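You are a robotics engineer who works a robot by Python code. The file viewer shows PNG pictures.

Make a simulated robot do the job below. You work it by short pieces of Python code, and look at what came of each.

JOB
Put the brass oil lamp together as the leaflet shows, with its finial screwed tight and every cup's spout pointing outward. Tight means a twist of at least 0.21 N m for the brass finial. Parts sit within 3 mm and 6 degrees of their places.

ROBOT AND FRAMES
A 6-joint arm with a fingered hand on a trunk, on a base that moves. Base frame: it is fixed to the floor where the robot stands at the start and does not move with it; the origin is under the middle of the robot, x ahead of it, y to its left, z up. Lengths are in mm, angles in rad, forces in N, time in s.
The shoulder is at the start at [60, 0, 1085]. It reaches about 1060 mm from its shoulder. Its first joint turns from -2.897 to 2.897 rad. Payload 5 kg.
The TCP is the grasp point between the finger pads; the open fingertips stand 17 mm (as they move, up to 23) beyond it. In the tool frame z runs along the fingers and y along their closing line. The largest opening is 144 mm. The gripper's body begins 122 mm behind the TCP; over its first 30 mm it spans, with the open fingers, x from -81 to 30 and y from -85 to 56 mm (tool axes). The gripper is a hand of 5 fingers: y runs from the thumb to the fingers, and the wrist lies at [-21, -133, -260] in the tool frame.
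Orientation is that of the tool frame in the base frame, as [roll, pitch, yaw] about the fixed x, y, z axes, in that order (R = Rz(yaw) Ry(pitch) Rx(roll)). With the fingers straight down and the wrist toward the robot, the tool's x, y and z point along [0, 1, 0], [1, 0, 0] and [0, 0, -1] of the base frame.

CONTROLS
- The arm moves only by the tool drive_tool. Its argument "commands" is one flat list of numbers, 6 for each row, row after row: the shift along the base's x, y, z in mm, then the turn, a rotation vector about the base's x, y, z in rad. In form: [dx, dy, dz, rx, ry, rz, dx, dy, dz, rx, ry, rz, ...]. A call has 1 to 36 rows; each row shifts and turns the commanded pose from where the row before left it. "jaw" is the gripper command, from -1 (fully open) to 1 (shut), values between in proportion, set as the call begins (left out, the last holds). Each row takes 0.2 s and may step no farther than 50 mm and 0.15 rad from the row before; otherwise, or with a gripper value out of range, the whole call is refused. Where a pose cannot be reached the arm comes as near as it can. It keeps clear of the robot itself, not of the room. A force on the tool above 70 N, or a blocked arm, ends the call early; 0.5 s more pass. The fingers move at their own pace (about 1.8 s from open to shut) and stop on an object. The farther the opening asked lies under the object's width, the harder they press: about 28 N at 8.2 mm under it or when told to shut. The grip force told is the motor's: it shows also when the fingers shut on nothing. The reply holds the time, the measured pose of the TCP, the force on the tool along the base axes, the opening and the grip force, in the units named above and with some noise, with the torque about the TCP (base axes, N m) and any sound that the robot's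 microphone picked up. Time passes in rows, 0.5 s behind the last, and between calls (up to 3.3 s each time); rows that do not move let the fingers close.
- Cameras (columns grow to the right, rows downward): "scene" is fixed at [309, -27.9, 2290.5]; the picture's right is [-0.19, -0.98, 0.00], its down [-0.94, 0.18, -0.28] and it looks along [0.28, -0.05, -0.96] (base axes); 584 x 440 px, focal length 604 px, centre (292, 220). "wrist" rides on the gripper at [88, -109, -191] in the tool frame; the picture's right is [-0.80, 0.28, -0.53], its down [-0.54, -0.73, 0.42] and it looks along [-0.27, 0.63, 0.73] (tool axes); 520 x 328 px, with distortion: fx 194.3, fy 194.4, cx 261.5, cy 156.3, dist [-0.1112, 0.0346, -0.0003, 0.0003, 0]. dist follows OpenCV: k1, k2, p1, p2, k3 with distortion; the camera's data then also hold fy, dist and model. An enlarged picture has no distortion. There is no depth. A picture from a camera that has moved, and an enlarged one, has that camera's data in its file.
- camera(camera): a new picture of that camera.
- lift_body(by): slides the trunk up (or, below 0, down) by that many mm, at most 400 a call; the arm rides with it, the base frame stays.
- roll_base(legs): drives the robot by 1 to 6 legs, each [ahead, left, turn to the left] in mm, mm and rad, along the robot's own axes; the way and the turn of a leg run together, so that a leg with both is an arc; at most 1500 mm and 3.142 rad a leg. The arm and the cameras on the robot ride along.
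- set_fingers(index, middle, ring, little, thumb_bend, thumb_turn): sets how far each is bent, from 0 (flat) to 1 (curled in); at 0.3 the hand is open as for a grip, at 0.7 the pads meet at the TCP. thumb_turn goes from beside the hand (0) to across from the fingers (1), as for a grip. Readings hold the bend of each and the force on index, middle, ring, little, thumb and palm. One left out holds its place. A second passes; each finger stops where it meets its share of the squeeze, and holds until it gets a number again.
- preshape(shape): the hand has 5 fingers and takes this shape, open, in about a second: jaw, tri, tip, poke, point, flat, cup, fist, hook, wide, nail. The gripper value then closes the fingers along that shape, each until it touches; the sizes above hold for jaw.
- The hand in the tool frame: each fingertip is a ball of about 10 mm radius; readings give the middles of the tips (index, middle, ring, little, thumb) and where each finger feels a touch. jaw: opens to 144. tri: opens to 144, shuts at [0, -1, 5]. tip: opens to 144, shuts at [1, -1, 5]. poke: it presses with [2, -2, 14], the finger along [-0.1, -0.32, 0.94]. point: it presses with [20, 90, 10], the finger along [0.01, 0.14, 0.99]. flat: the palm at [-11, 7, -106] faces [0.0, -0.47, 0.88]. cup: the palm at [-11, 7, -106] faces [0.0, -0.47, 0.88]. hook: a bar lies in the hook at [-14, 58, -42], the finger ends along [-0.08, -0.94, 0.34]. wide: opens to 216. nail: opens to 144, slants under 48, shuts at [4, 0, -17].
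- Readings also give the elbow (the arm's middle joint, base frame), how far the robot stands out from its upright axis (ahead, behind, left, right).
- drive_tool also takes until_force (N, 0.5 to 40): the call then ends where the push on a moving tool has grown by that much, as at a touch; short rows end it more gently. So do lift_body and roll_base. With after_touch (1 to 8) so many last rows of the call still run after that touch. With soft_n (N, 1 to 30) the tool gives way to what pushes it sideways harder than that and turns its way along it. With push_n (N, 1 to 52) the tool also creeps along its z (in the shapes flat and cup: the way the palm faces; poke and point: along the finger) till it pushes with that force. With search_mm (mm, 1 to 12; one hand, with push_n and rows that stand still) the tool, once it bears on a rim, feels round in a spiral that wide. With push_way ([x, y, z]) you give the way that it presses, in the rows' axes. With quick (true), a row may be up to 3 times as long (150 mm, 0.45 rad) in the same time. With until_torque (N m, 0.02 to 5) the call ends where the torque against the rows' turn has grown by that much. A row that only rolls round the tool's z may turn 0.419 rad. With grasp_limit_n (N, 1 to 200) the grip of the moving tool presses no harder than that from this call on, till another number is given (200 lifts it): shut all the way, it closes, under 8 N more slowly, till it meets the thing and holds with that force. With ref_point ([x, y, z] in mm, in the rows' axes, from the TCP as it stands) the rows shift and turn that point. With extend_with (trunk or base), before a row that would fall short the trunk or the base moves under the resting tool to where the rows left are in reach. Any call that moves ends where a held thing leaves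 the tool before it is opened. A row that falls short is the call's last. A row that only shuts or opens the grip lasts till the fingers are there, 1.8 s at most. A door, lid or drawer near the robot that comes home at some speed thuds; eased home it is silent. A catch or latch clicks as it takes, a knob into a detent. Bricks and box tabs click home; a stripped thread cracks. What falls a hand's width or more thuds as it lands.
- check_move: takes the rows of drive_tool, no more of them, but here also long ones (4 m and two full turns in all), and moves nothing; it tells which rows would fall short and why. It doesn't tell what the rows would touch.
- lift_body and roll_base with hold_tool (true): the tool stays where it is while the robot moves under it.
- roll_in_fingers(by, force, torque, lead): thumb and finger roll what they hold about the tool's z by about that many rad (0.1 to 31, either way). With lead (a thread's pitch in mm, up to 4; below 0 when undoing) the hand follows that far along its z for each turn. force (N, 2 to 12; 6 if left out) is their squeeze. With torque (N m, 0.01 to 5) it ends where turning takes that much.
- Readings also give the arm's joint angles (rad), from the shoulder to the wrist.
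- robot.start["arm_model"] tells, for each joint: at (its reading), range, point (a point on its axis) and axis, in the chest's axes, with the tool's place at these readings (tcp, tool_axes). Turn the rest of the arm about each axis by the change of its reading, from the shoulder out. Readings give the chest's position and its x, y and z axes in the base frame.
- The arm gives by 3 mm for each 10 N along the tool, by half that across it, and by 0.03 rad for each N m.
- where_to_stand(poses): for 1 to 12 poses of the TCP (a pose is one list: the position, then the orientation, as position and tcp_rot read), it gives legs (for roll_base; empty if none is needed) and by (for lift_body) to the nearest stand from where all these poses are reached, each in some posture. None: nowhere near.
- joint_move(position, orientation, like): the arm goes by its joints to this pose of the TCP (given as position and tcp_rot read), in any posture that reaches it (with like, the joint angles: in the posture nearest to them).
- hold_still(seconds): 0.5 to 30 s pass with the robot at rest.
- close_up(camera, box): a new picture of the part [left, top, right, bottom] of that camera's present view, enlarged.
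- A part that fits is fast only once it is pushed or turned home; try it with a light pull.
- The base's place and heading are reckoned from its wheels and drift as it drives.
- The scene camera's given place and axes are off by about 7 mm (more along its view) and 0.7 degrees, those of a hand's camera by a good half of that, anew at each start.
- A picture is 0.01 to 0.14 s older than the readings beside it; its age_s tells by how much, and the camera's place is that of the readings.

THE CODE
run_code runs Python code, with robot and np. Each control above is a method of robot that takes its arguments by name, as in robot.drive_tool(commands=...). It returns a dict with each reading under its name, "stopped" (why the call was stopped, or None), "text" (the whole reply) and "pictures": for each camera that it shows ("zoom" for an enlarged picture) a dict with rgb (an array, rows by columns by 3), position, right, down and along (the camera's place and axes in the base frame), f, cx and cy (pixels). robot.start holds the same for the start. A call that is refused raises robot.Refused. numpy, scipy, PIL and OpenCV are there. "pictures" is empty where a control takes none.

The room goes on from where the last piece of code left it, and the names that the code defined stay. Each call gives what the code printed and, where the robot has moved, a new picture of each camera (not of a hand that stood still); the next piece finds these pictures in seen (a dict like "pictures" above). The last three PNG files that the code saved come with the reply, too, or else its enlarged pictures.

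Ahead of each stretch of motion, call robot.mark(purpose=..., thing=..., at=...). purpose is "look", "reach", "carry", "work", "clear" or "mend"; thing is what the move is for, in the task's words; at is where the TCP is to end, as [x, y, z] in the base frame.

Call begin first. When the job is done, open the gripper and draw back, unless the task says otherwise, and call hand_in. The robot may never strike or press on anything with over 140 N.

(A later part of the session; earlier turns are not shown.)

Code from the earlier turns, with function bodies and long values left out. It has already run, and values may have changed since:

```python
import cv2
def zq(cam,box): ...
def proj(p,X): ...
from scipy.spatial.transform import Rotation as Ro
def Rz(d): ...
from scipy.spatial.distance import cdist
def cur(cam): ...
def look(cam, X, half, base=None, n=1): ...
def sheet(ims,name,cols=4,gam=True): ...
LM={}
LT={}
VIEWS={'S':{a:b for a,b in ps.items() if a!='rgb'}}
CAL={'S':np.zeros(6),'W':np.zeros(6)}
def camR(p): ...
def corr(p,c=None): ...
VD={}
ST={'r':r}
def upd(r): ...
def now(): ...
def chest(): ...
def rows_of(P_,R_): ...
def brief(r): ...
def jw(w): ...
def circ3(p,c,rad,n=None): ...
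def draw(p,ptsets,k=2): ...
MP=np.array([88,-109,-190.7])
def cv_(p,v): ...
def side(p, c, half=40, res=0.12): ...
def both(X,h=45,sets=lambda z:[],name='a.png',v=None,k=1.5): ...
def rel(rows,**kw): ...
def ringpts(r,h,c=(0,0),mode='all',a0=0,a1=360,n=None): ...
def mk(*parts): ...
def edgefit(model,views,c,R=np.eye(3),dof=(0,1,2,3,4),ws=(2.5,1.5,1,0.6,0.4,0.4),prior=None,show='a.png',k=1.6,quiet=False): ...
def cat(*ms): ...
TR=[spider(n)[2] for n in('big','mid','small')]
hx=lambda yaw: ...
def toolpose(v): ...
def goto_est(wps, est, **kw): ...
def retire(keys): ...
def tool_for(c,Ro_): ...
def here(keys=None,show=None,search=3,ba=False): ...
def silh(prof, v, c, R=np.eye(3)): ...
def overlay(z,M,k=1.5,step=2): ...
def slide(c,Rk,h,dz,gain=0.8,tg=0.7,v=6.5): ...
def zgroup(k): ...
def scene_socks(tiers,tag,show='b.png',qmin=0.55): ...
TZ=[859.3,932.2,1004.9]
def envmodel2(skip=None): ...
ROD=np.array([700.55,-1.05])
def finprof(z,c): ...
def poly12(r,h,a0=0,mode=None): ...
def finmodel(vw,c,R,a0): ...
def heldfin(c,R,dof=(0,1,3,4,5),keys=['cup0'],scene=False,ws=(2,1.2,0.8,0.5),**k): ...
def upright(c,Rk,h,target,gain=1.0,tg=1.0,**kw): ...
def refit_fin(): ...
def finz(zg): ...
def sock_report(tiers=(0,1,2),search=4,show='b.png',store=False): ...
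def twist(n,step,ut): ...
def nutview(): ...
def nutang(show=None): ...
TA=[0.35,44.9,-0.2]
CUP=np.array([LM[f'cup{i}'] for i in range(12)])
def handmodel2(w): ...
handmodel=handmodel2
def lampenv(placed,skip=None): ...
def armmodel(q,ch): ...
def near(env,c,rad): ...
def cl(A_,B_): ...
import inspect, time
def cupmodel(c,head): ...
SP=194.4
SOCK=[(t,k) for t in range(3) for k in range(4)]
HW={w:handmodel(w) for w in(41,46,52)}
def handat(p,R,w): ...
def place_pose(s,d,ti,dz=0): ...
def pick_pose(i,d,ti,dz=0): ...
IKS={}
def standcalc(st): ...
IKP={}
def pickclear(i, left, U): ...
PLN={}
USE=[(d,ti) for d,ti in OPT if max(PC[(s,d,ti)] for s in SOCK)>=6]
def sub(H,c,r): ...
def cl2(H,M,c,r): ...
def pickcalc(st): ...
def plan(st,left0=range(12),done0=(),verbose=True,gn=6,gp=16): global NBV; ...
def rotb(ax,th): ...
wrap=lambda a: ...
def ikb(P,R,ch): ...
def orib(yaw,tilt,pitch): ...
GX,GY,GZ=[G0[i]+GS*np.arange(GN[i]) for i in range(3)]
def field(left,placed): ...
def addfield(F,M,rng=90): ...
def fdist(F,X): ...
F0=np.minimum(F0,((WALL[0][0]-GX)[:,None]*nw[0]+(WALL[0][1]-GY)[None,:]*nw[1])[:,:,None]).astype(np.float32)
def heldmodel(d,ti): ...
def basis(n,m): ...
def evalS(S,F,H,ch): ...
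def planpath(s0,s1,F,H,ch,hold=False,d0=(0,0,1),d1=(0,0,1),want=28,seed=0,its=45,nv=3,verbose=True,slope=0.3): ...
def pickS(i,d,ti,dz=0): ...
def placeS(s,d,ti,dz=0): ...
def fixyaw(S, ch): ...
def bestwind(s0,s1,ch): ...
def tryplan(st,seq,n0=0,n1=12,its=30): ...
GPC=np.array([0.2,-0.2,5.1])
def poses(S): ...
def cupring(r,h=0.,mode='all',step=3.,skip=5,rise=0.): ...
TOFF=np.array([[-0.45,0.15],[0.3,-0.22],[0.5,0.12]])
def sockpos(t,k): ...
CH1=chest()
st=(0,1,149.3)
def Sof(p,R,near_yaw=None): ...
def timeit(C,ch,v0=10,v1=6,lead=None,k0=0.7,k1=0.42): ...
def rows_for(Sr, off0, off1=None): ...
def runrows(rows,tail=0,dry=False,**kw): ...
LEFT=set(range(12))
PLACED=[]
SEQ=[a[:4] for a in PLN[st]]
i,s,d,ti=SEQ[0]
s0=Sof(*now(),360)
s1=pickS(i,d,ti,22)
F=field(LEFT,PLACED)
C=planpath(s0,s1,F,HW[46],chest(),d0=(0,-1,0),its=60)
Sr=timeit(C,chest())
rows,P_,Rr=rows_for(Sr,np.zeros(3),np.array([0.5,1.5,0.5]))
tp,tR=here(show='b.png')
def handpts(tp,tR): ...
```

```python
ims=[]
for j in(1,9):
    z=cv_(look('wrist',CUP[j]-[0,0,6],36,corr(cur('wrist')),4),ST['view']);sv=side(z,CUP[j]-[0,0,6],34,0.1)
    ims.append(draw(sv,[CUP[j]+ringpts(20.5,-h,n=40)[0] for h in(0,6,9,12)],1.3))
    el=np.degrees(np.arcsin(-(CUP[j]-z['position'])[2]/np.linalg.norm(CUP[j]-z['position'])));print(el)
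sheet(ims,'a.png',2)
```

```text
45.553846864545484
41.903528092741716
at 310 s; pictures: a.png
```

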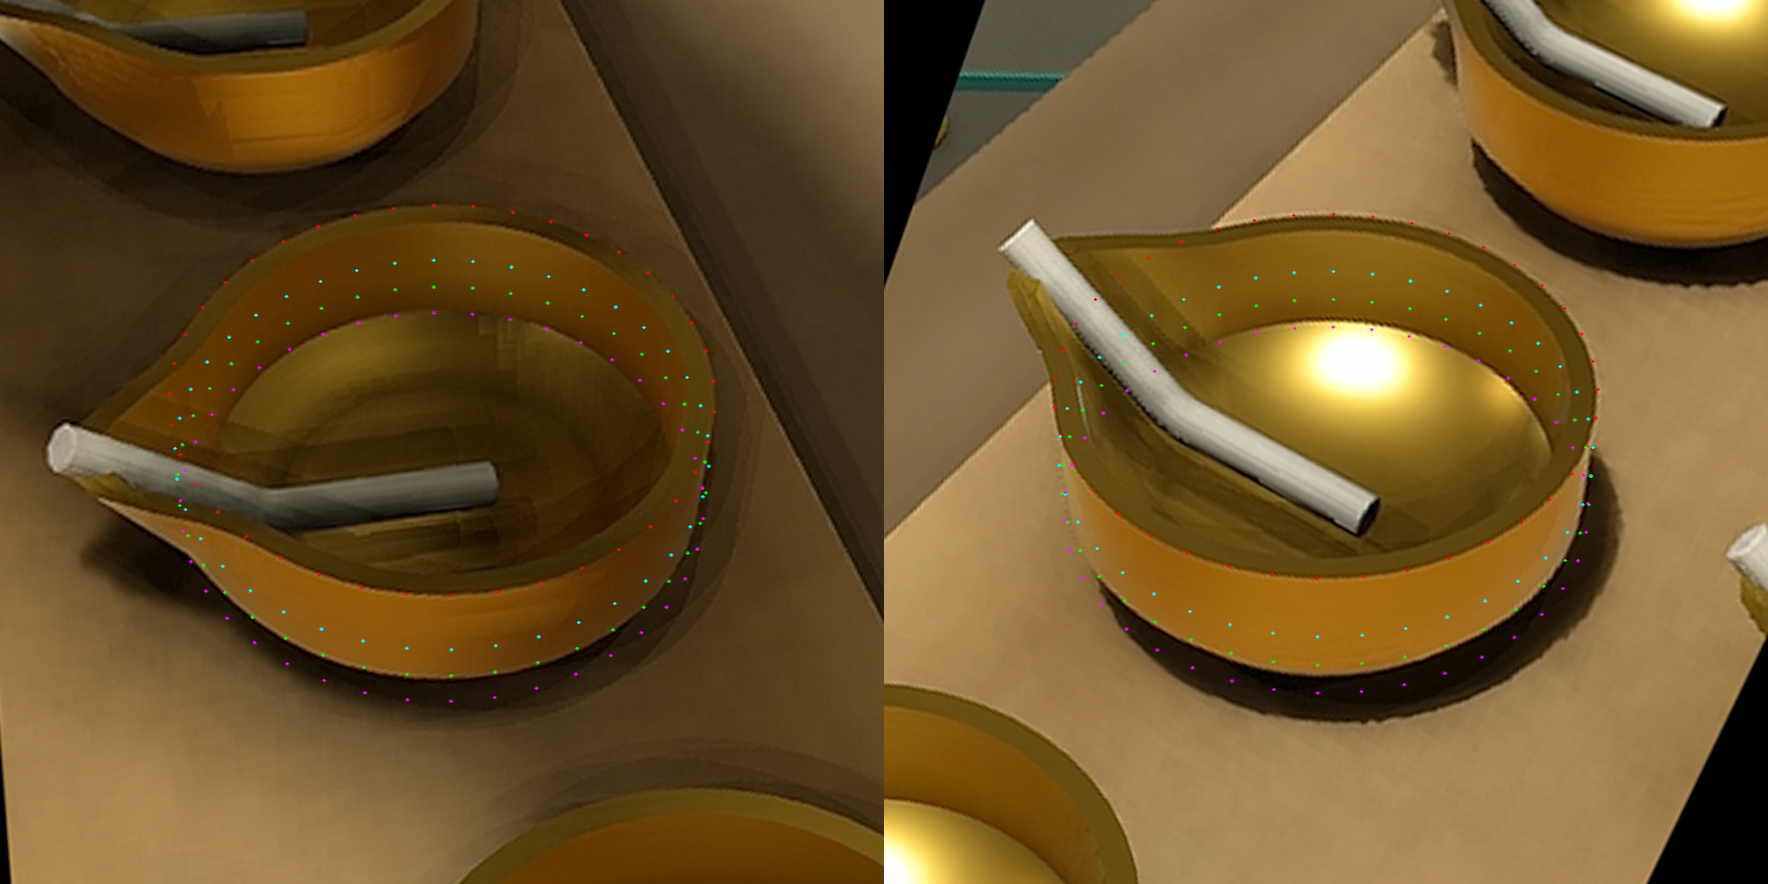

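```python
GD=3.5
def pickS(i,d,ti,dz=0):return np.r_[CUP[i]+[0,0,-GD+dz],SP-d,ti]
def cupview(c,h=45,name='a.png',extra=[],v=None):
    v=v or ST['view'];z=cv_(look('wrist',c,h+6,corr(cur('wrist')),2),v);sv=side(z,c,h,0.11);tp,tR=toolpose(v)
    im=draw(sv,[circ3(sv,a,9.5,None)[::2] for a in handpts(tp,tR)[0]]+extra,1.0)
    if name:sheet([im],name)
    return im
def pickdown(i,d,ti,est):
    S=pickS(i,d,ti);p,R=poses(S);pm=p.copy();pm[2]+=0.55*(est[0][2]-p[2])
    r=goto_est([(pm,R),(p,R)],est,v=5,tail=1,until_force=4)
    e=here();print('at',Sof(*e,S[3])-S);return e
est=pickdown(i,d,ti,(tp,tR));cupview(CUP[i]);
```

```text
t 312.3 pos [784.9, -151.0, 794.5] F [-0.3, -0.8, 1.0] T [-0.01, -0.03, 0.01] w 46.2 grip 0.0 ff 0.0 0.5 tips [0.4, 32.9, 5.4] [0.3, -34.8, 4.3] stopped stopped in row 7: the force on the tool changed by as much as was asked; the commanded pose now lies on the row's line, as far along as the tool got
   ['touch: [-, -, -, -, [4.6, -37.6, 17.5]]', "joints allow a turn about the tool's z of: [1.222, -2.094]", "stopped in row 7: the force on the tool changed by as much as was asked; the commanded pose now lies on the row's line, as far along as the tool got"]
   err [ 0.   -0.23  0.5 ] [ 0.56  2.14 -3.09] q [ 0.47  1.07  1.31 -0.1   1.79  2.26]
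v64 landmarks 11 dev [-0.03 -0.48 -0.66  1.56 -0.    0.97] cost 5.9
at [-0.4   0.48 -0.01 -0.13  0.06]
at 312 s; pictures: scene, wrist, a.png
```

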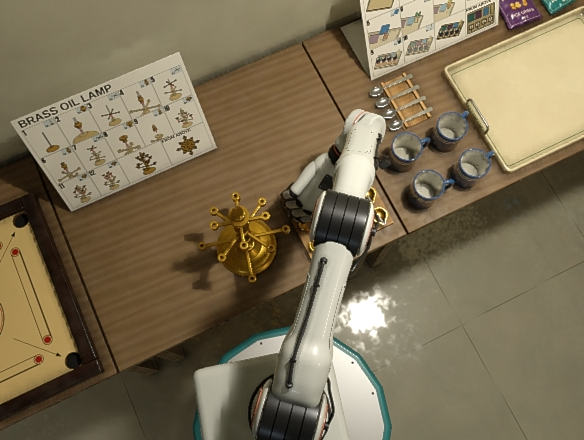

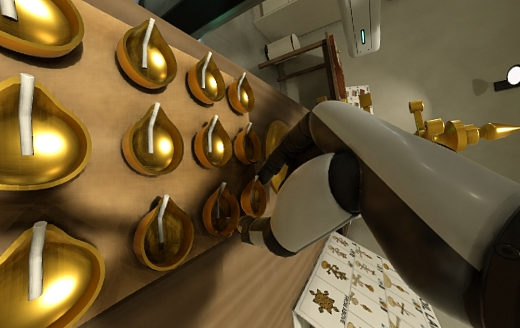

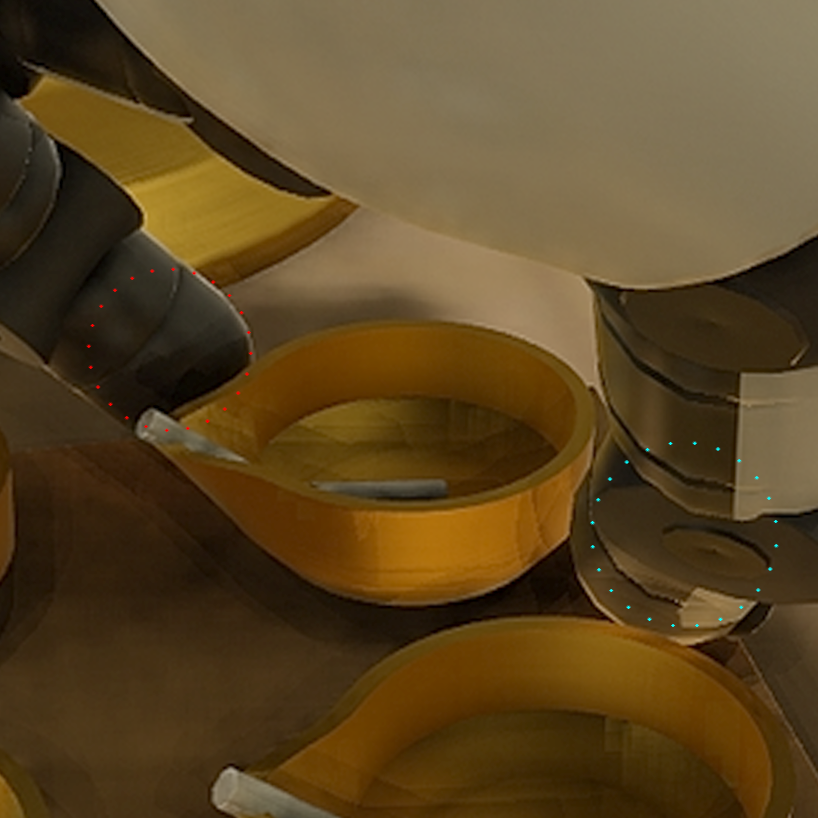

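```python
print(est[0]+est[1]@np.array([4.6,-37.6,17.5]))
r=rel([[0.2,-0.2,0.6]]+[[0]]*5,jaw=1,grasp_limit_n=12)
def cupfit(c,R,views,dof=(0,1,2,3,4,5),ws=(2.0,1.2,0.8,0.5,0.35,0.35),show='b.png',prior=None,quiet=False):
    model=lambda v,c,R:mk(cupring(20.45),cupring(18.45))
    return edgefit(model,views,np.array(c,float),R,dof=dof,ws=ws,prior=prior,show=show,quiet=quiet,k=1.3)
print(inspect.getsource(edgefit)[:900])
retire(['cup0']);est=here();print('at',Sof(*est,150)-pickS(i,d,ti));cupview(CUP[i]);
```

```text
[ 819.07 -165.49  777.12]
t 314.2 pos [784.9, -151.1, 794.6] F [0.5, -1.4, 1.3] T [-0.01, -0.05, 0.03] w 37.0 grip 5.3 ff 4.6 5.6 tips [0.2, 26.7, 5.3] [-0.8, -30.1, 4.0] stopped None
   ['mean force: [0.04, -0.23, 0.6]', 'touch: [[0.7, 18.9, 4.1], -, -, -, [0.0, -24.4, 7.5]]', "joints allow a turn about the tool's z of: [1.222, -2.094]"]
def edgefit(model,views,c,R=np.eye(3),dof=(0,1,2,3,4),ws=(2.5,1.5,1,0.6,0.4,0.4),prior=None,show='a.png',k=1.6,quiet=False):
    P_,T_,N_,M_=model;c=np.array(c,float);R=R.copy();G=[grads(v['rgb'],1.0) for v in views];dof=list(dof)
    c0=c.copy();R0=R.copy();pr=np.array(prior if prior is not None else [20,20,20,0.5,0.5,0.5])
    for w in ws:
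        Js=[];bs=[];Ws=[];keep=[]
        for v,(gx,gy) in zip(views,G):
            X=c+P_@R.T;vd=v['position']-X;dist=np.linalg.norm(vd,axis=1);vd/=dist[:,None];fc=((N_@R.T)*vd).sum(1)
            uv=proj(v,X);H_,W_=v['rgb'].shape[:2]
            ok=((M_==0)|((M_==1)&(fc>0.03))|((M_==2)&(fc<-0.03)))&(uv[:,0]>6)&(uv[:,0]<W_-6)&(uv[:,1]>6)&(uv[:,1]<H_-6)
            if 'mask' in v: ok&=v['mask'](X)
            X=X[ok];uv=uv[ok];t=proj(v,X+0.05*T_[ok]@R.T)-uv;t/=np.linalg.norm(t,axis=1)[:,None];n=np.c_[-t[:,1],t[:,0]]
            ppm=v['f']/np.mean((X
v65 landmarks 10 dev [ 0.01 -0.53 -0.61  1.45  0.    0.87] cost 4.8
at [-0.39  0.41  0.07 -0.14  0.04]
at 314 s; pictures: scene, wrist, a.png
```

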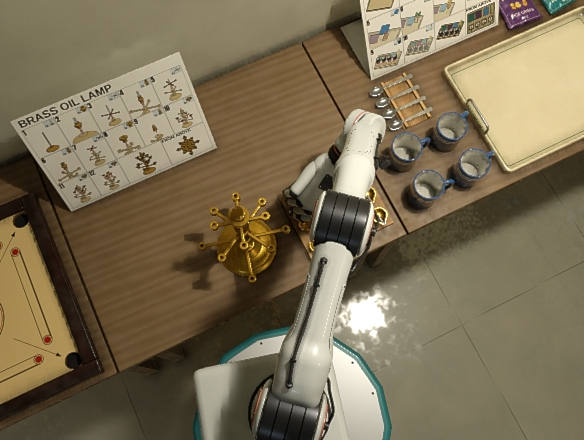

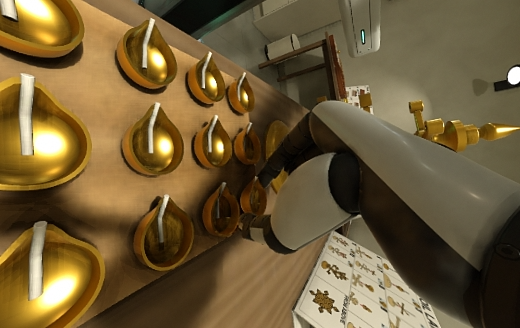

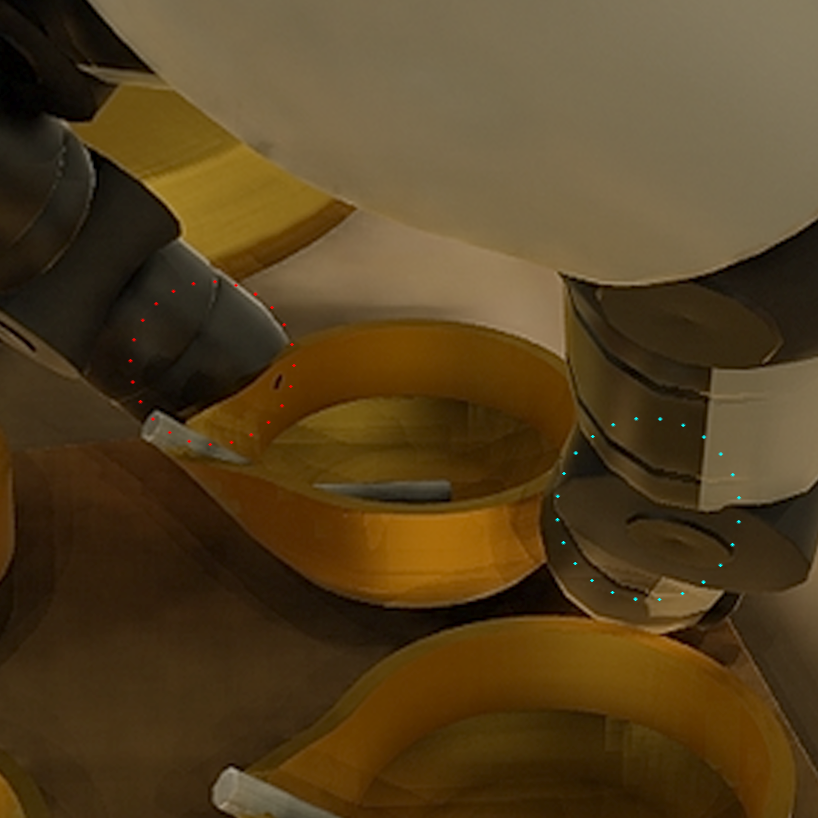

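```python
def cupfit(c,R,views,dof=(0,1,2,3,4,5),ws=(2.0,1.2,0.8,0.5,0.35,0.35),show='b.png',prior=None,quiet=False):
    return edgefit(mk(cupring(20.45),cupring(18.45)),views,np.array(c,float),R,dof=dof,ws=ws,prior=prior,show=show,quiet=quiet,k=1.3)
CUPH=17.5;PEG=31.5
def placeS(s,d,ti,dz=0):return np.r_[sockpos(*s)+[0,0,CUPH-GD+dz],TA[s[0]]+90*s[1]-d,ti]
CM={s_:cupmodel(sockpos(*s_)+[0,0,CUPH],TA[s_[0]]+90*s_[1]) for s_ in SOCK}
F0=np.minimum(F0,(GZ-777)[None,None,:]).astype(np.float32)
z=cv_(look('wrist',CUP[i]-[0,0,4],34,corr(cur('wrist')),4),ST['view'])
c,Rc=cupfit(CUP[i],Rz(SP),[z]);print(c-CUP[i])
HOLD=dict(p=est[1].T@(c-est[0]),R=est[1].T@Rc);print(HOLD['p'])
def plancarry(i,s,d,ti,est,hover=22,its=50):
    LEFT.discard(i);sa=Sof(*est,SP-d);a=sa.copy();a[2]+=19;b=bestwind(a,placeS(s,d,ti,hover),chest())
    C=planpath(a,b,field(LEFT,PLACED),cat(HW[41],heldmodel(d,ti)),chest(),True,its=its)
    Sr=timeit(C,chest(),v0=3,v1=5,lead=sa,k0=0.8,k1=0.45);off=now()[0]-est[0]
    rows,P_,Rr=rows_for(Sr,off);print(np.round(Sr[::3]));runrows(rows,dry=True);return rows,P_
rows,P_=plancarry(i,s,d,ti,est)
```

```text
fit c [ 787.05 -149.62  794.82] tilt(deg) axis xy [ 0.65 -0.53] yaw -163.98 inl [0.74]
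[ 0.61 -0.52  0.17]
[-1.36 -1.44  1.81]
J 11.0 rows 8.6 viol 0.5 minmarg 0.22 zmax 901 c [5, 17, 26, 29, 28, 32, 35, 35, 30, 29, 31, 20, 11, 8, 6]
[[ 786. -149.  791.  149.  -30.]
 [ 781. -152.  823.  149.  -30.]
 [ 682. -162.  884.  145.  -30.]
 [ 596.  -76.  891.  140.  -30.]
 [ 590.  -12.  901.  136.  -30.]]
14 rows every row is in reach
fingertips at the last pose, as now bent (base frame): [[576.0, 17.0, 895.0], [577.0, -30.0, 976.0], [591.0, -20.0, 995.0], [599.0, -14.0, 1010.0], [617.0, -23.0, 895.0]]
at 314 s; pictures: scene, wrist, b.png
```

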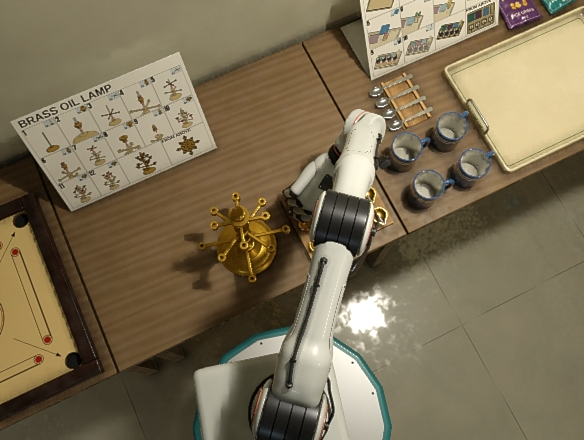

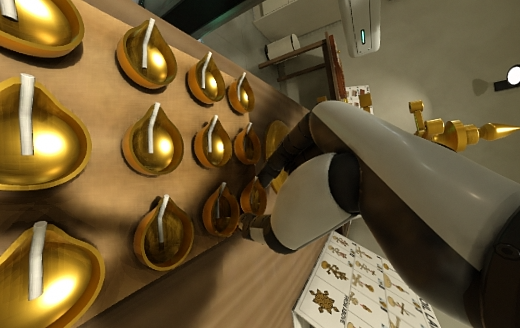

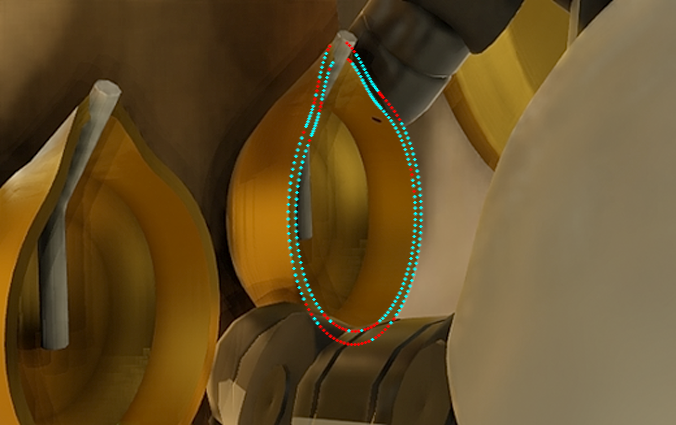

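```python
def limit(S,w,s,placed=None):
    p,R=poses(S);H=handmodel(w);X=p+H[0]@R.T;env=cat(envmodel2(s),*[CM[a] for a in (PLACED if placed is None else placed)])
    D=cdist(X,env[0])-H[1][:,None]-env[1][None];a,b=np.unravel_index(D.argmin(),D.shape);return round(D.min(),1),np.round(H[0][a]),np.round(env[0][b])
for dz in(0,10,22):
    for t_ in(-30,):print(dz,limit(placeS(s,d,t_,dz),38,s),limit(placeS(s,d,t_,dz),47,s))
def plancarry(i,s,d,ti,est,hover=22,its=50,slope=0.42,want=30,dry=True):
    LEFT.discard(i);sa=Sof(*est,SP-d);a=sa.copy();a[2]+=19;b=bestwind(a,placeS(s,d,ti,hover),chest());F=field(LEFT,PLACED);H=cat(HW[41],heldmodel(d,ti))
    C=planpath(a,b,F,H,chest(),True,its=its,slope=slope,want=want)
    Sr=timeit(C,chest(),v0=3,v1=4,lead=sa,k0=0.75,k1=0.4);off=now()[0]-est[0]
    rows,P_,Rr=rows_for(Sr,off);print('clear',np.round(evalS(Sr,F,H,chest())[0]).astype(int).tolist());print(np.round(Sr[-6:]-b))
    if dry:runrows(rows,dry=True)
    return rows,P_
rows,P_=plancarry(i,s,d,ti,est)
```

```text
0 (np.float64(12.1), array([  6., -45., -44.]), array([642., -59., 923.])) (np.float64(10.6), array([  6., -47., -44.]), array([642., -59., 923.]))
10 (np.float64(9.7), array([  6., -44., -37.]), array([642., -59., 923.])) (np.float64(7.8), array([  6., -47., -37.]), array([642., -59., 923.]))
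22 (np.float64(8.2), array([  5., -44., -30.]), array([642., -59., 923.])) (np.float64(5.8), array([  5., -46., -30.]), array([642., -59., 923.]))
J 11.4 rows 8.9 viol 0.0 minmarg 0.21 zmax 901 c [5, 25, 27, 31, 31, 34, 35, 35, 34, 31, 35, 28, 17, 9, 6]
clear [-14, -10, -1, 18, 29, 31, 35, 35, 31, 33, 30, 19, 12, 9, 7, 3]
[[-14. -53.  -2.   1.   0.]
 [-14. -31.   2.   0.   0.]
 [ -9. -16.   5.   0.   0.]
 [ -5.  -7.   6.  -0.   0.]
 [ -1.  -1.   4.  -0.   0.]
 [  0.   0.   0.   0.   0.]]
15 rows every row is in reach
fingertips at the last pose, as now bent (base frame): [[577.0, 17.0, 895.0], [577.0, -29.0, 976.0], [591.0, -20.0, 995.0], [599.0, -14.0, 1010.0], [617.0, -23.0, 895.0]]
at 314 s; pictures: scene, wrist
```

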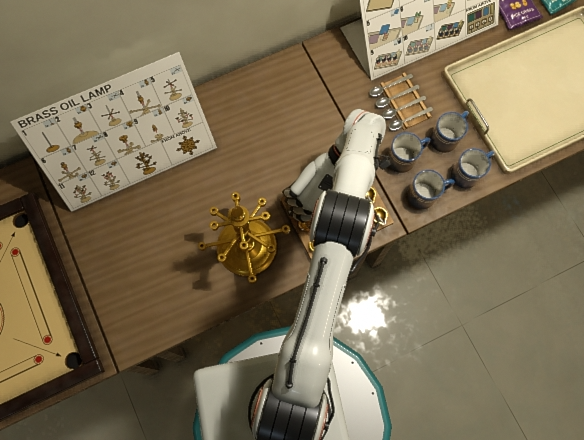

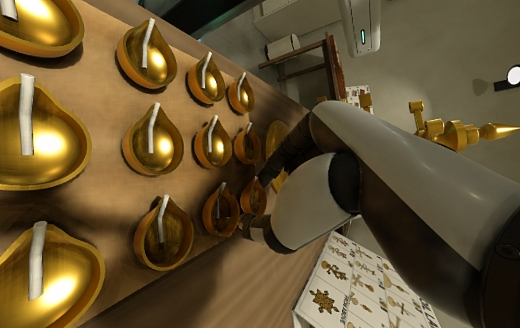

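```python
robot.mark(purpose='carry',thing='cup',at=[float(x) for x in poses(placeS(s,d,ti))[0]])
off=now()[0]-est[0]
runrows(rows,tail=2);print(now()[0]-P_[-1],chest())
p0,R0=now();c=p0-off+R0@HOLD['p'];Rc=R0@HOLD['R']
both((c+sockpos(*s))/2,48,lambda z:[c+cupring(20.5,step=10)[0]@Rc.T,sockpos(*s)+ringpts(4.5,0)[0],sockpos(*s)+ringpts(9.5,0)[0]])
```

```text
t 317.7 pos [594.0, -1.4, 900.4] F [0.1, -0.1, -0.1] T [0.01, 0.0, 0.04] w 36.2 grip 5.7 ff 4.4 4.3 tips [0.2, 26.7, 5.3] [-0.8, -30.1, 4.0] stopped None
   ['mean force: [0.45, 0.57, -0.58]', 'touch: [[-0.1, 20.3, 4.6], -, -, -, [-0.2, -20.8, 3.9]]', "joints allow a turn about the tool's z of: [1.047, -1.571]"]
[0.5  2.28 1.72] [ 217.2  -27.2 1165.9]
at 318 s; pictures: scene, wrist, a.png
```

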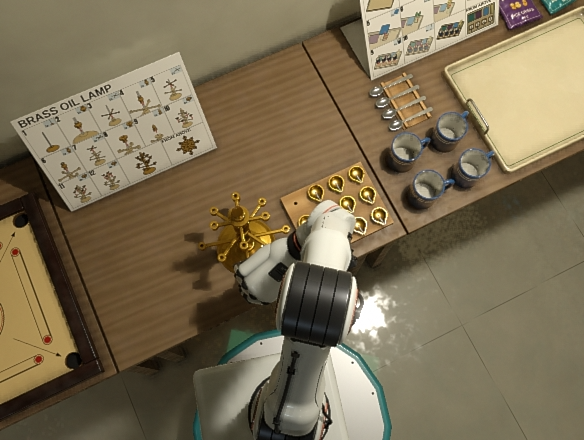

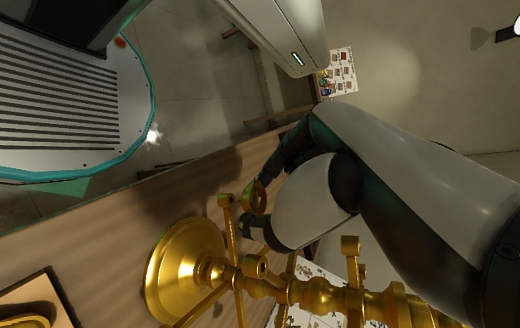

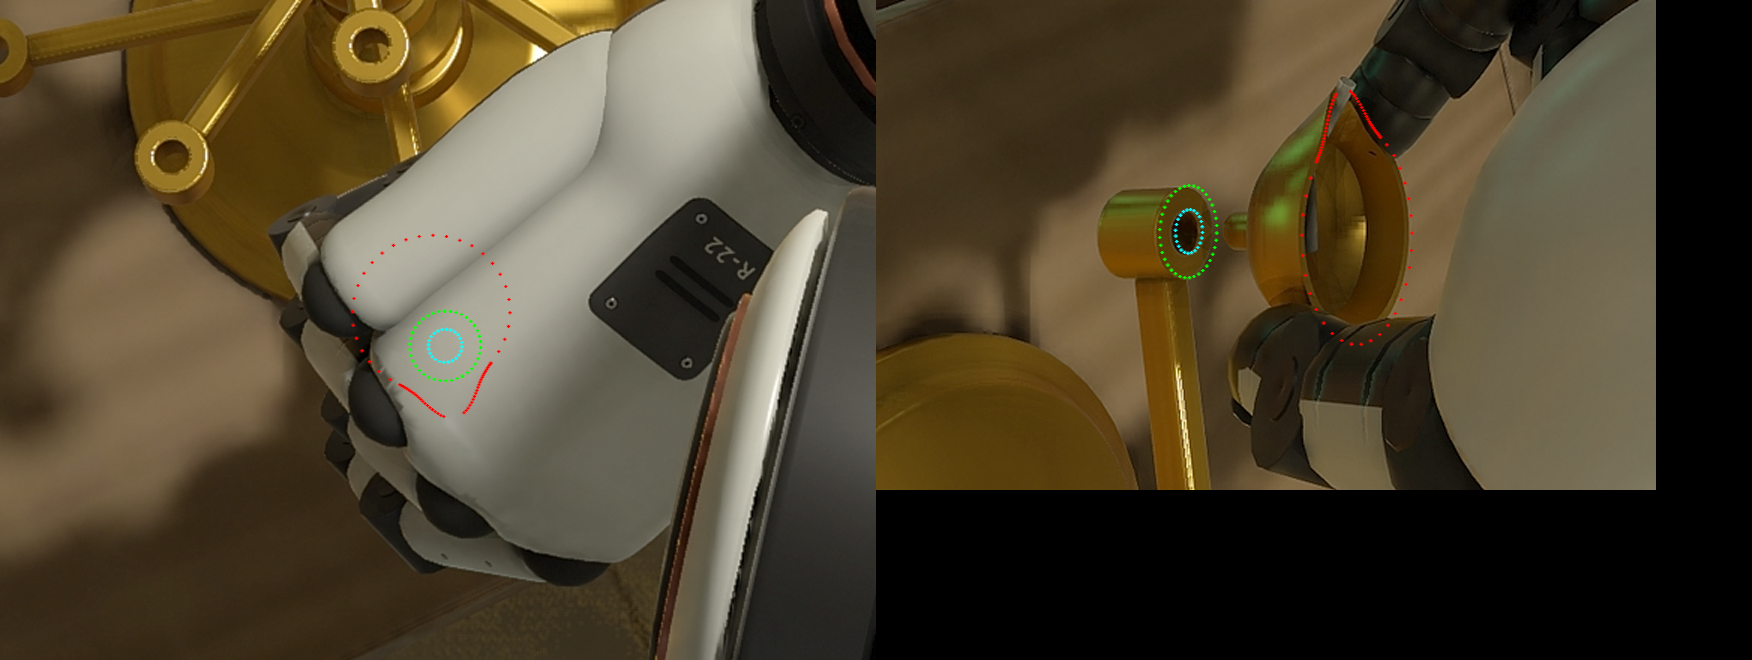

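```python
pw=cur('wrist');pwc=corr(pw)
z=corr(look('wrist',(c+sockpos(*s))/2,42,pwc,6));sv=side(z,(c+sockpos(*s))/2-[0,0,5],40,0.08)
sheet([sv['rgb']],'b.png')
zb=corr(zq('wrist',[130,170,400,328]))
sets=[np.vstack([sockpos(*a)+ringpts(9.5,h,n=16)[0] for a in SOCK]) for h in(0,-15)]
sheet([draw(zb,sets,3)],'a.png')
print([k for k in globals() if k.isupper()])
```

```text
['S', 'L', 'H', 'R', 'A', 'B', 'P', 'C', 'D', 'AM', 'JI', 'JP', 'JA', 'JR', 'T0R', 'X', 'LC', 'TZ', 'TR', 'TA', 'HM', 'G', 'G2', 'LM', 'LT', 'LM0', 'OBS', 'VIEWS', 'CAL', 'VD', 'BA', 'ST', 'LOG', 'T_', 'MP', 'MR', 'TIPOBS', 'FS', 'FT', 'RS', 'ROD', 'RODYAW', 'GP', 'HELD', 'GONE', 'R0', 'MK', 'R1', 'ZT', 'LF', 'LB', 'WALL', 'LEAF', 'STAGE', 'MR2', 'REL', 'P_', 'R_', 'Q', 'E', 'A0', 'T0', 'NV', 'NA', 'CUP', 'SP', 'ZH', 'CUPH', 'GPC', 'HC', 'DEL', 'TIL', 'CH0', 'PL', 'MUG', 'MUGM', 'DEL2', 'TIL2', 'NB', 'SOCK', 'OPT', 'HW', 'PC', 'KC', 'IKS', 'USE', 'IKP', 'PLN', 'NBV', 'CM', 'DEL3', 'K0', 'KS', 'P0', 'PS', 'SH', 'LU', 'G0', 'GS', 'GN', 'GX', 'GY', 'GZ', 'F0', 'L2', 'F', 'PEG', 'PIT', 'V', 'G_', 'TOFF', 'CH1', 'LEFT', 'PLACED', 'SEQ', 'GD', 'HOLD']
at 318 s; pictures: b.png, a.png
```

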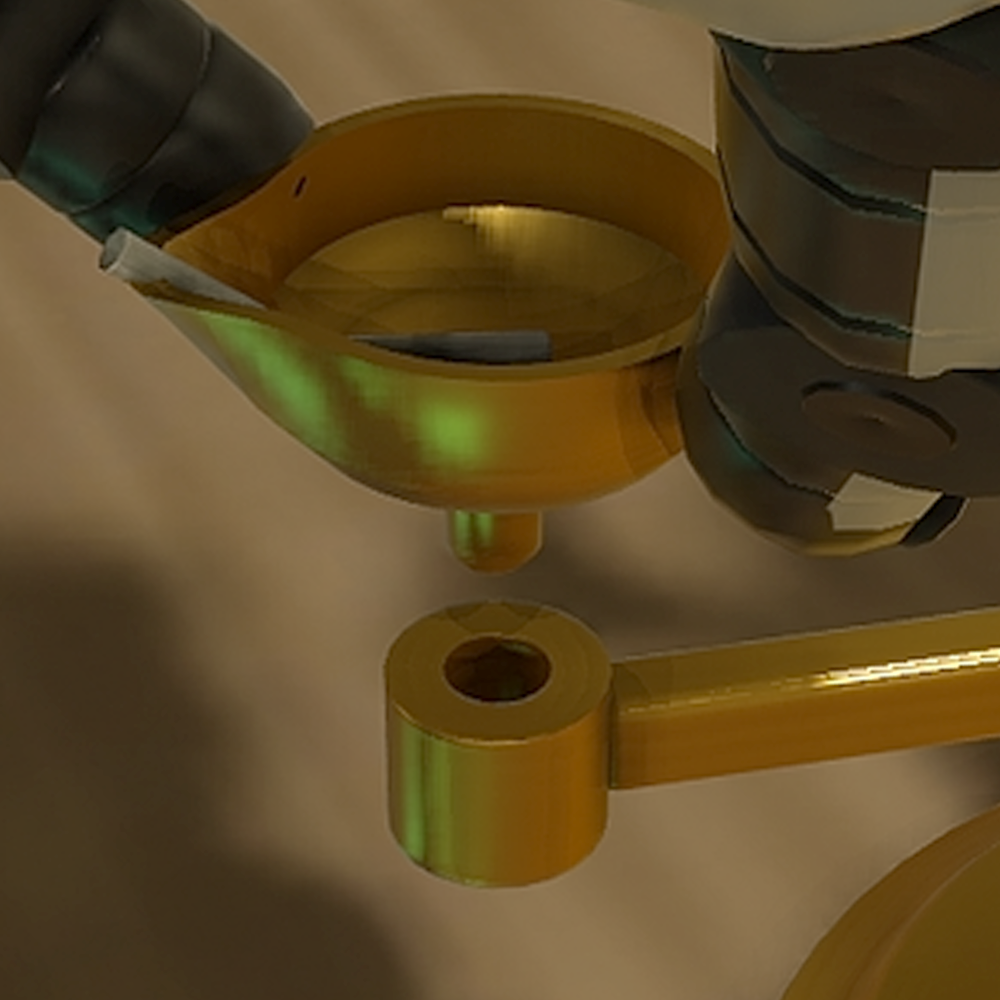

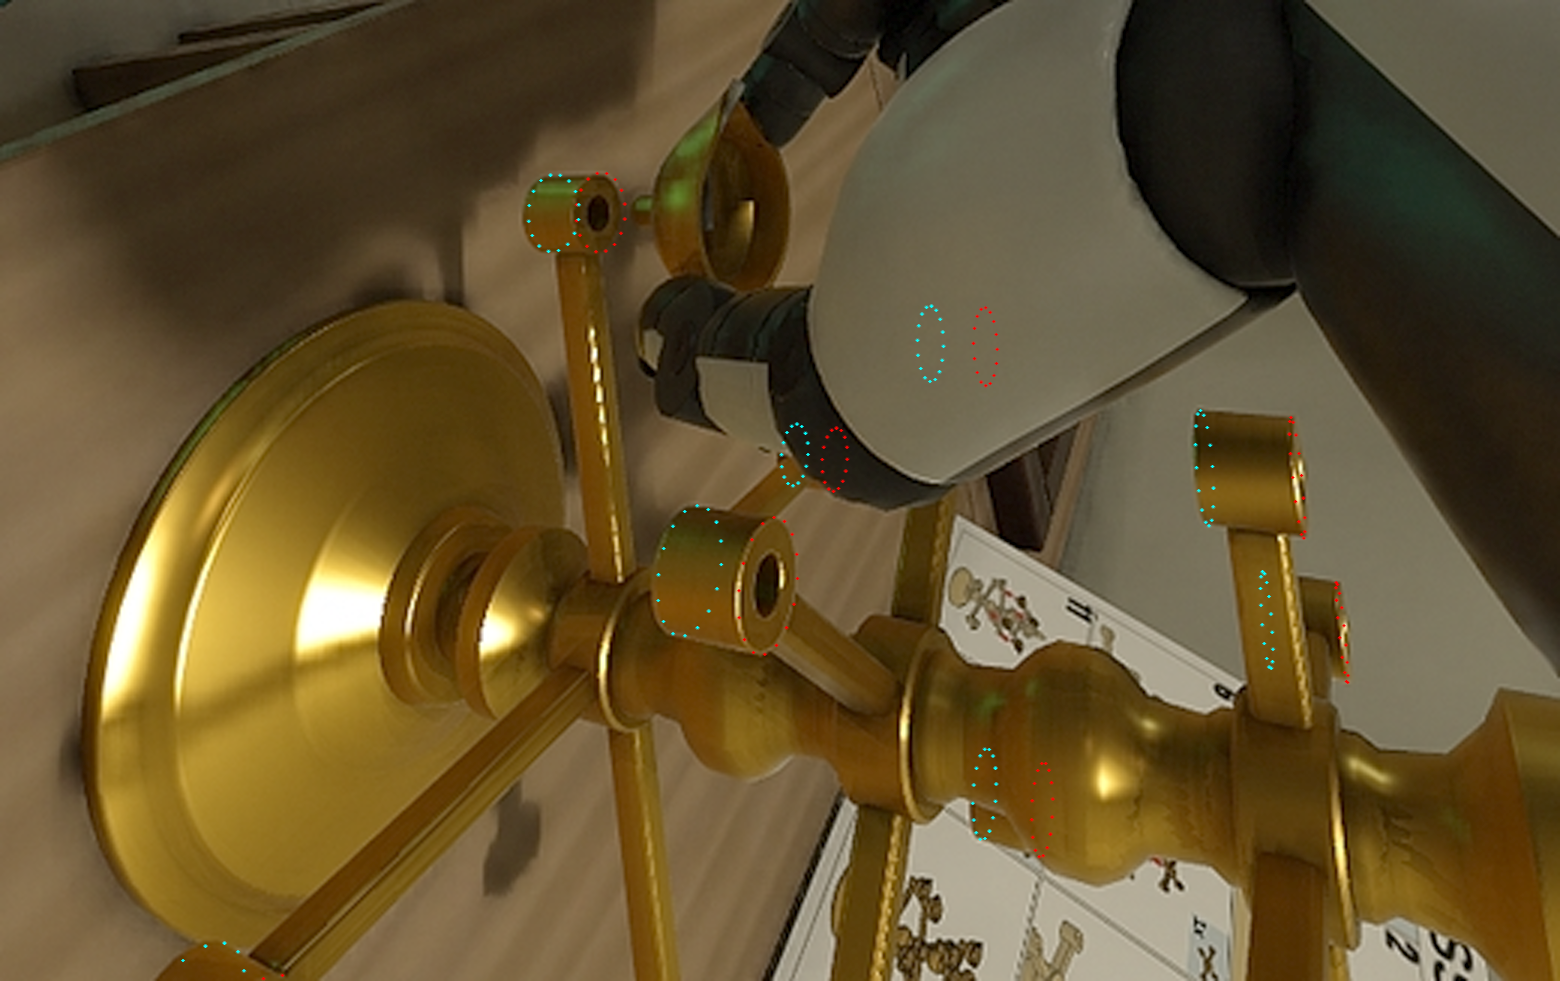

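```python
def occl(cam,X,M,pad=1.):
    d=X-cam;L=np.linalg.norm(d,axis=1);d=d/L[:,None];o=M[0]-cam;t=d@o.T;h2=(o*o).sum(1)[None]-t*t
    return ((h2<(M[1]+pad)[None]**2)&(t>0)&(t<L[:,None]-2)).any(1)
def handocc(tp,tR,w):
    H=handmodel(w);m=np.linalg.norm(H[0]-MP,axis=1)>75;return tp+H[0][m]@tR.T,H[1][m]
def sockmodel(a,cam):
    X=sockpos(*a);up=cam[2]>X[2]+15;dn=cam[2]<X[2]-30;parts=[]
    if a not in PLACED:
        parts.append(ringpts(9.4,-0.05,mode='back' if up else 'front',n=48))
        if up and (cam[2]-X[2])/np.linalg.norm(cam-X)>0.25:parts+=[ringpts(4.45,0,n=36),ringpts(9.3,0,mode='front',n=24)]
    parts.append(ringpts(9.35,-15,mode='back' if dn else 'front',n=48))
    parts.append(silh([(9.5,h) for h in np.linspace(-14,-1,11)],{'position':cam},X))
    P_,T_,N_,M_=mk(*parts);P_=P_+X;ar=-hx(TA[a[0]]+90*a[1]);rel_=P_-X
    ok=~((rel_@ar>7.5)&(rel_[:,2]<-2))
    return P_[ok],T_[ok],N_[ok],M_[ok]
def lamploc(held=None,show='a.png',focus=None,ws=(2.5,1.5,0.8,0.5,0.35,0.35)):
    pw=cur('wrist');pc=corr(pw);cam=pc['position'];name='v%d'%len(VIEWS);VIEWS[name]={a:b for a,b in pw.items() if a!='rgb'};VD[name]=np.zeros(6)
    tp,tR=toolpose(name);occ=[handocc(tp,tR,ST['r']['width']+2)]+[CM[a] for a in PLACED]
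    if held is not None:occ.append(cupmodel(tp+tR@held['p'],0))
    views=[];parts=[];names=[]
    for a in SOCK:
        X=sockpos(*a)-[0,0,7];dv=(X-cam)/np.linalg.norm(X-cam)
        if dv@pc['along']<0.55:continue
        u,v=proj(pc,X)
        if not(8<u<512 and 8<v<320):continue
        m=sockmodel(a,cam);env=envmodel2(a);k_=env[0][:,0]<880
        vis=~occl(cam,m[0],cat(*occ,(env[0][k_],env[1][k_])))
        if vis.mean()<0.35:continue
        z=look('wrist',X,19,pc,3)
        if z is None:continue
        z=corr(z);z['mask']=(lambda X0:lambda Y:np.linalg.norm(Y-X0,axis=1)<19)(X);views.append(z);parts.append(tuple(x[vis] for x in m));names.append(a)
    P_,T_,N_,M_=mk(*parts);o=(cam+tp)/2
    c,R=edgefit((P_-o,T_,N_,M_),views,o,dof=range(6),ws=ws,prior=[2,2,2,.006,.006,.006],show=None,quiet=True)
    # lamp appears at c+R(X-o): so the camera really is at o+R.T(cam-c)
    cam2=o+R.T@(cam-c);Rc=camR(pc);Rc2=R.T@Rc;Rraw=camR(pw)
    VD[name]=np.r_[Rraw.T@(cam2-np.array(pw['position'])),Ro.from_matrix(Rraw.T@Rc2).as_rotvec()*1000]-CAL['W'];ST['view']=name
    if show:
        ims=[]
        for z,a,m in zip(views,names,parts):
            sv=side(z,c+R@(sockpos(*a)-[0,0,7]-o),17,0.085);fc=(m[2]*(cam-m[0])).sum(1);ok=(m[3]==0)|((m[3]==1)&(fc>0))|((m[3]==2)&(fc<0))
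            im=draw(sv,[[0,0,0],c+(m[0][ok]-o)@R.T],1);cv2.putText(im,str(a),(2,14),0,0.5,(255,255,255),1);ims.append(im)
        sheet(ims,show,4)
    print(name,names,'dev',VD[name]);return toolpose(name)
est=lamploc(HOLD);print('off',now()[0]-est[0]);print(Sof(*est,135)-placeS(s,d,ti))
z=cv_(look('wrist',c-[0,0,12],36,corr(cur('wrist')),6),ST['view'])
c1,Rc1=cupfit(est[0]+est[1]@HOLD['p'],est[1]@HOLD['R'],[z]);print('in hand',est[1].T@(c1-est[0]),HOLD['p'])
sv=side(z,c1-[0,0,16],32,0.06)
sheet([draw(sv,[c1+ringpts(3.75,-h,n=16)[0]@Rc1.T for h in(25,27.5,30)],1)],'c.png')
```

```text
v66 [(0, 1), (0, 2), (1, 2), (2, 1), (2, 2)] dev [-0.07  0.13  0.07  1.14  4.05  1.61]
off [ 0.65 -0.03 -1.08]
[-0.04  1.93 23.67  0.16 -0.15]
fit c [595.6    0.2  900.47] tilt(deg) axis xy [ 0.56 -1.27] yaw -178.38 inl [0.74]
in hand [-1.83 -0.54  2.22] [-1.36 -1.44  1.81]
at 318 s; pictures: a.png, b.png, c.png
```

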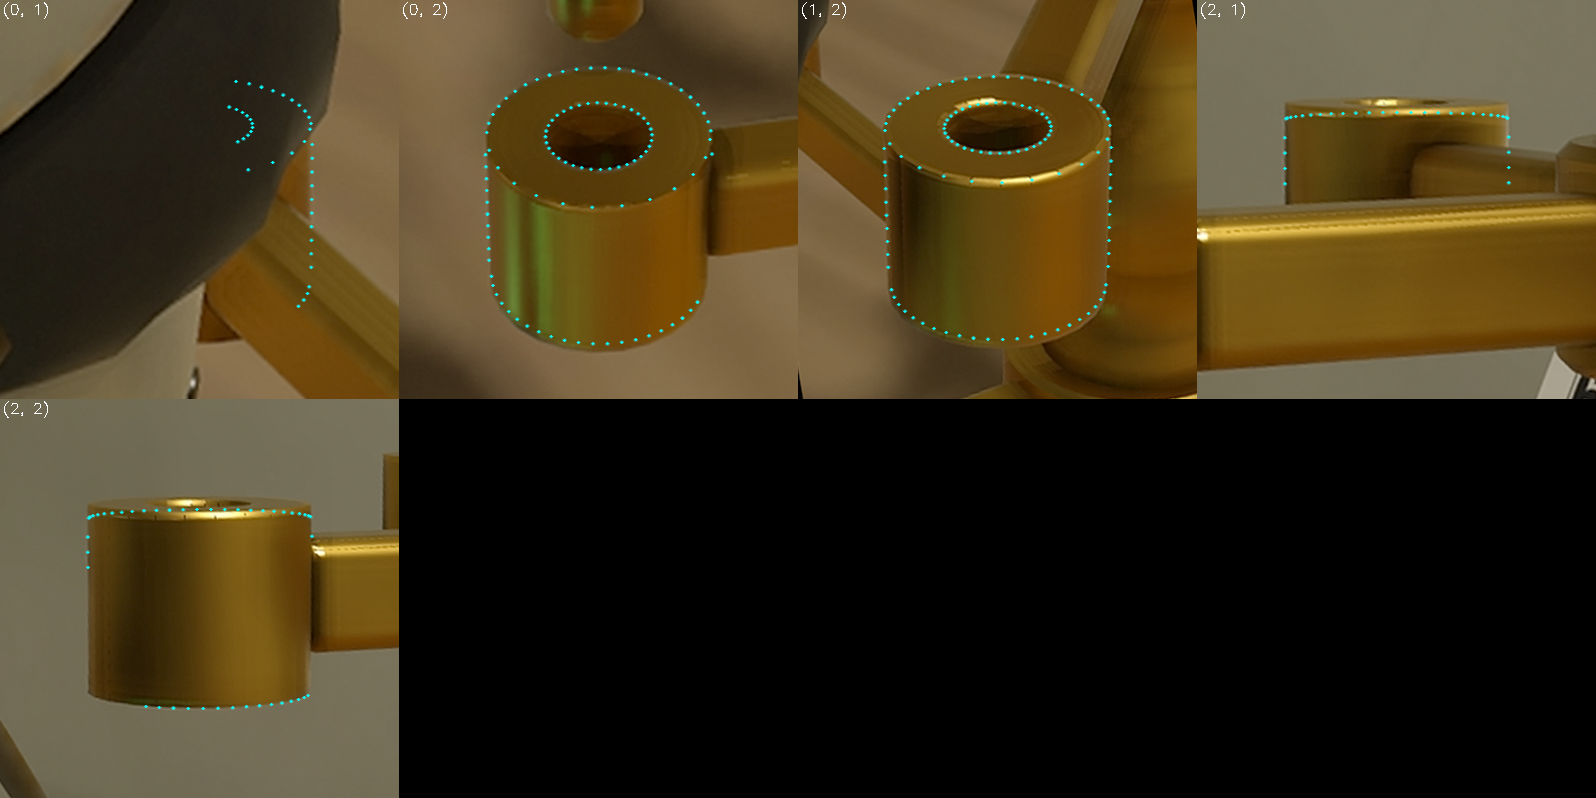

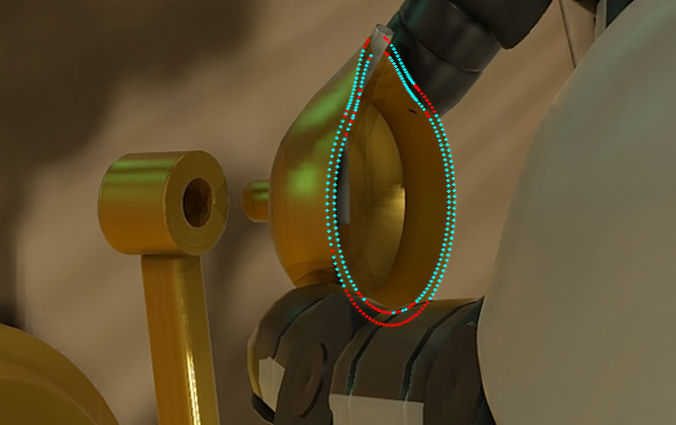

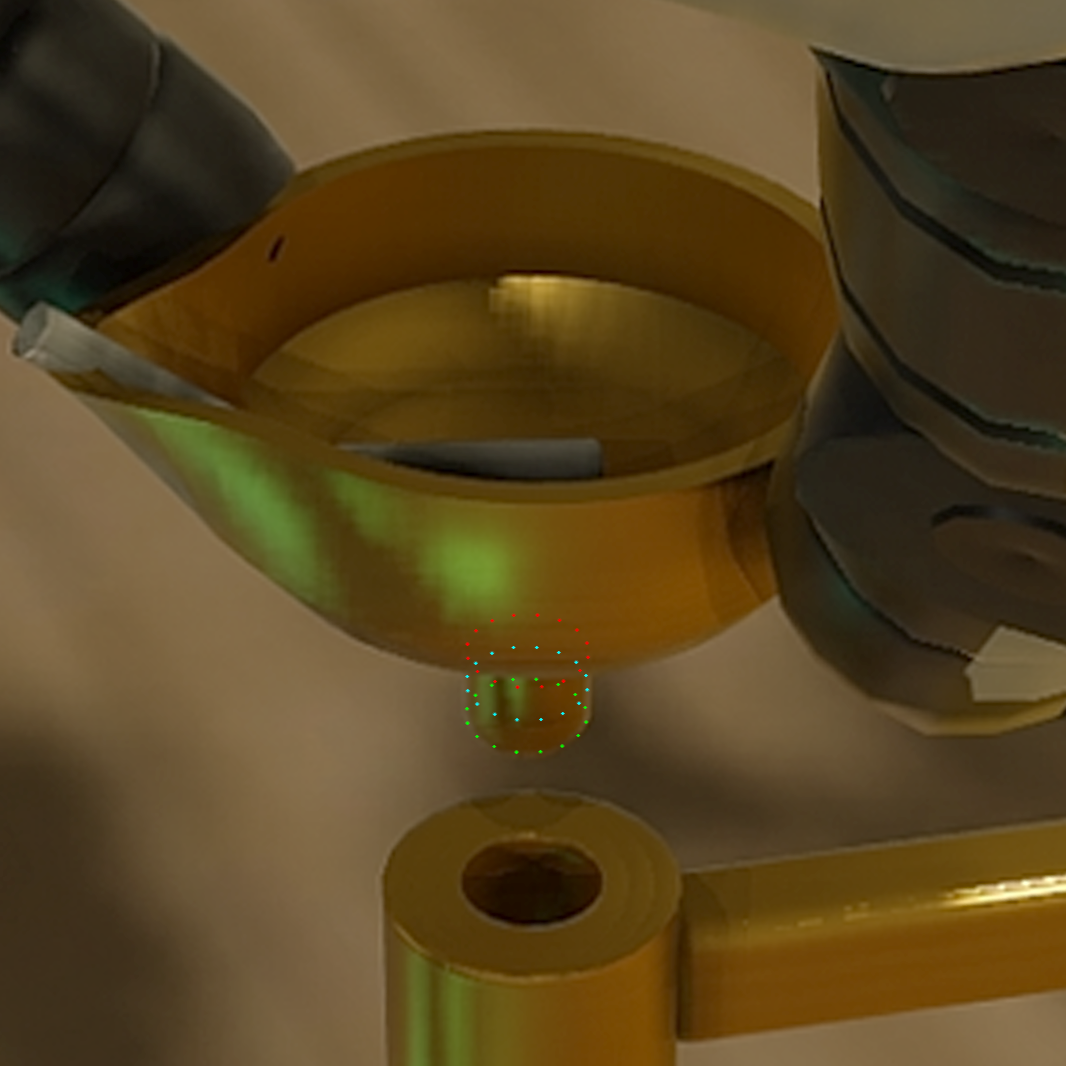

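```python
from matplotlib.path import Path as MPath
```

```text
Traceback (most recent call last):
  File "code130", line 1, in <module>
    from matplotlib.path import Path as MPath
ModuleNotFoundError: No module named 'matplotlib'
at 318 s; pictures: none, as the robot has not moved
```

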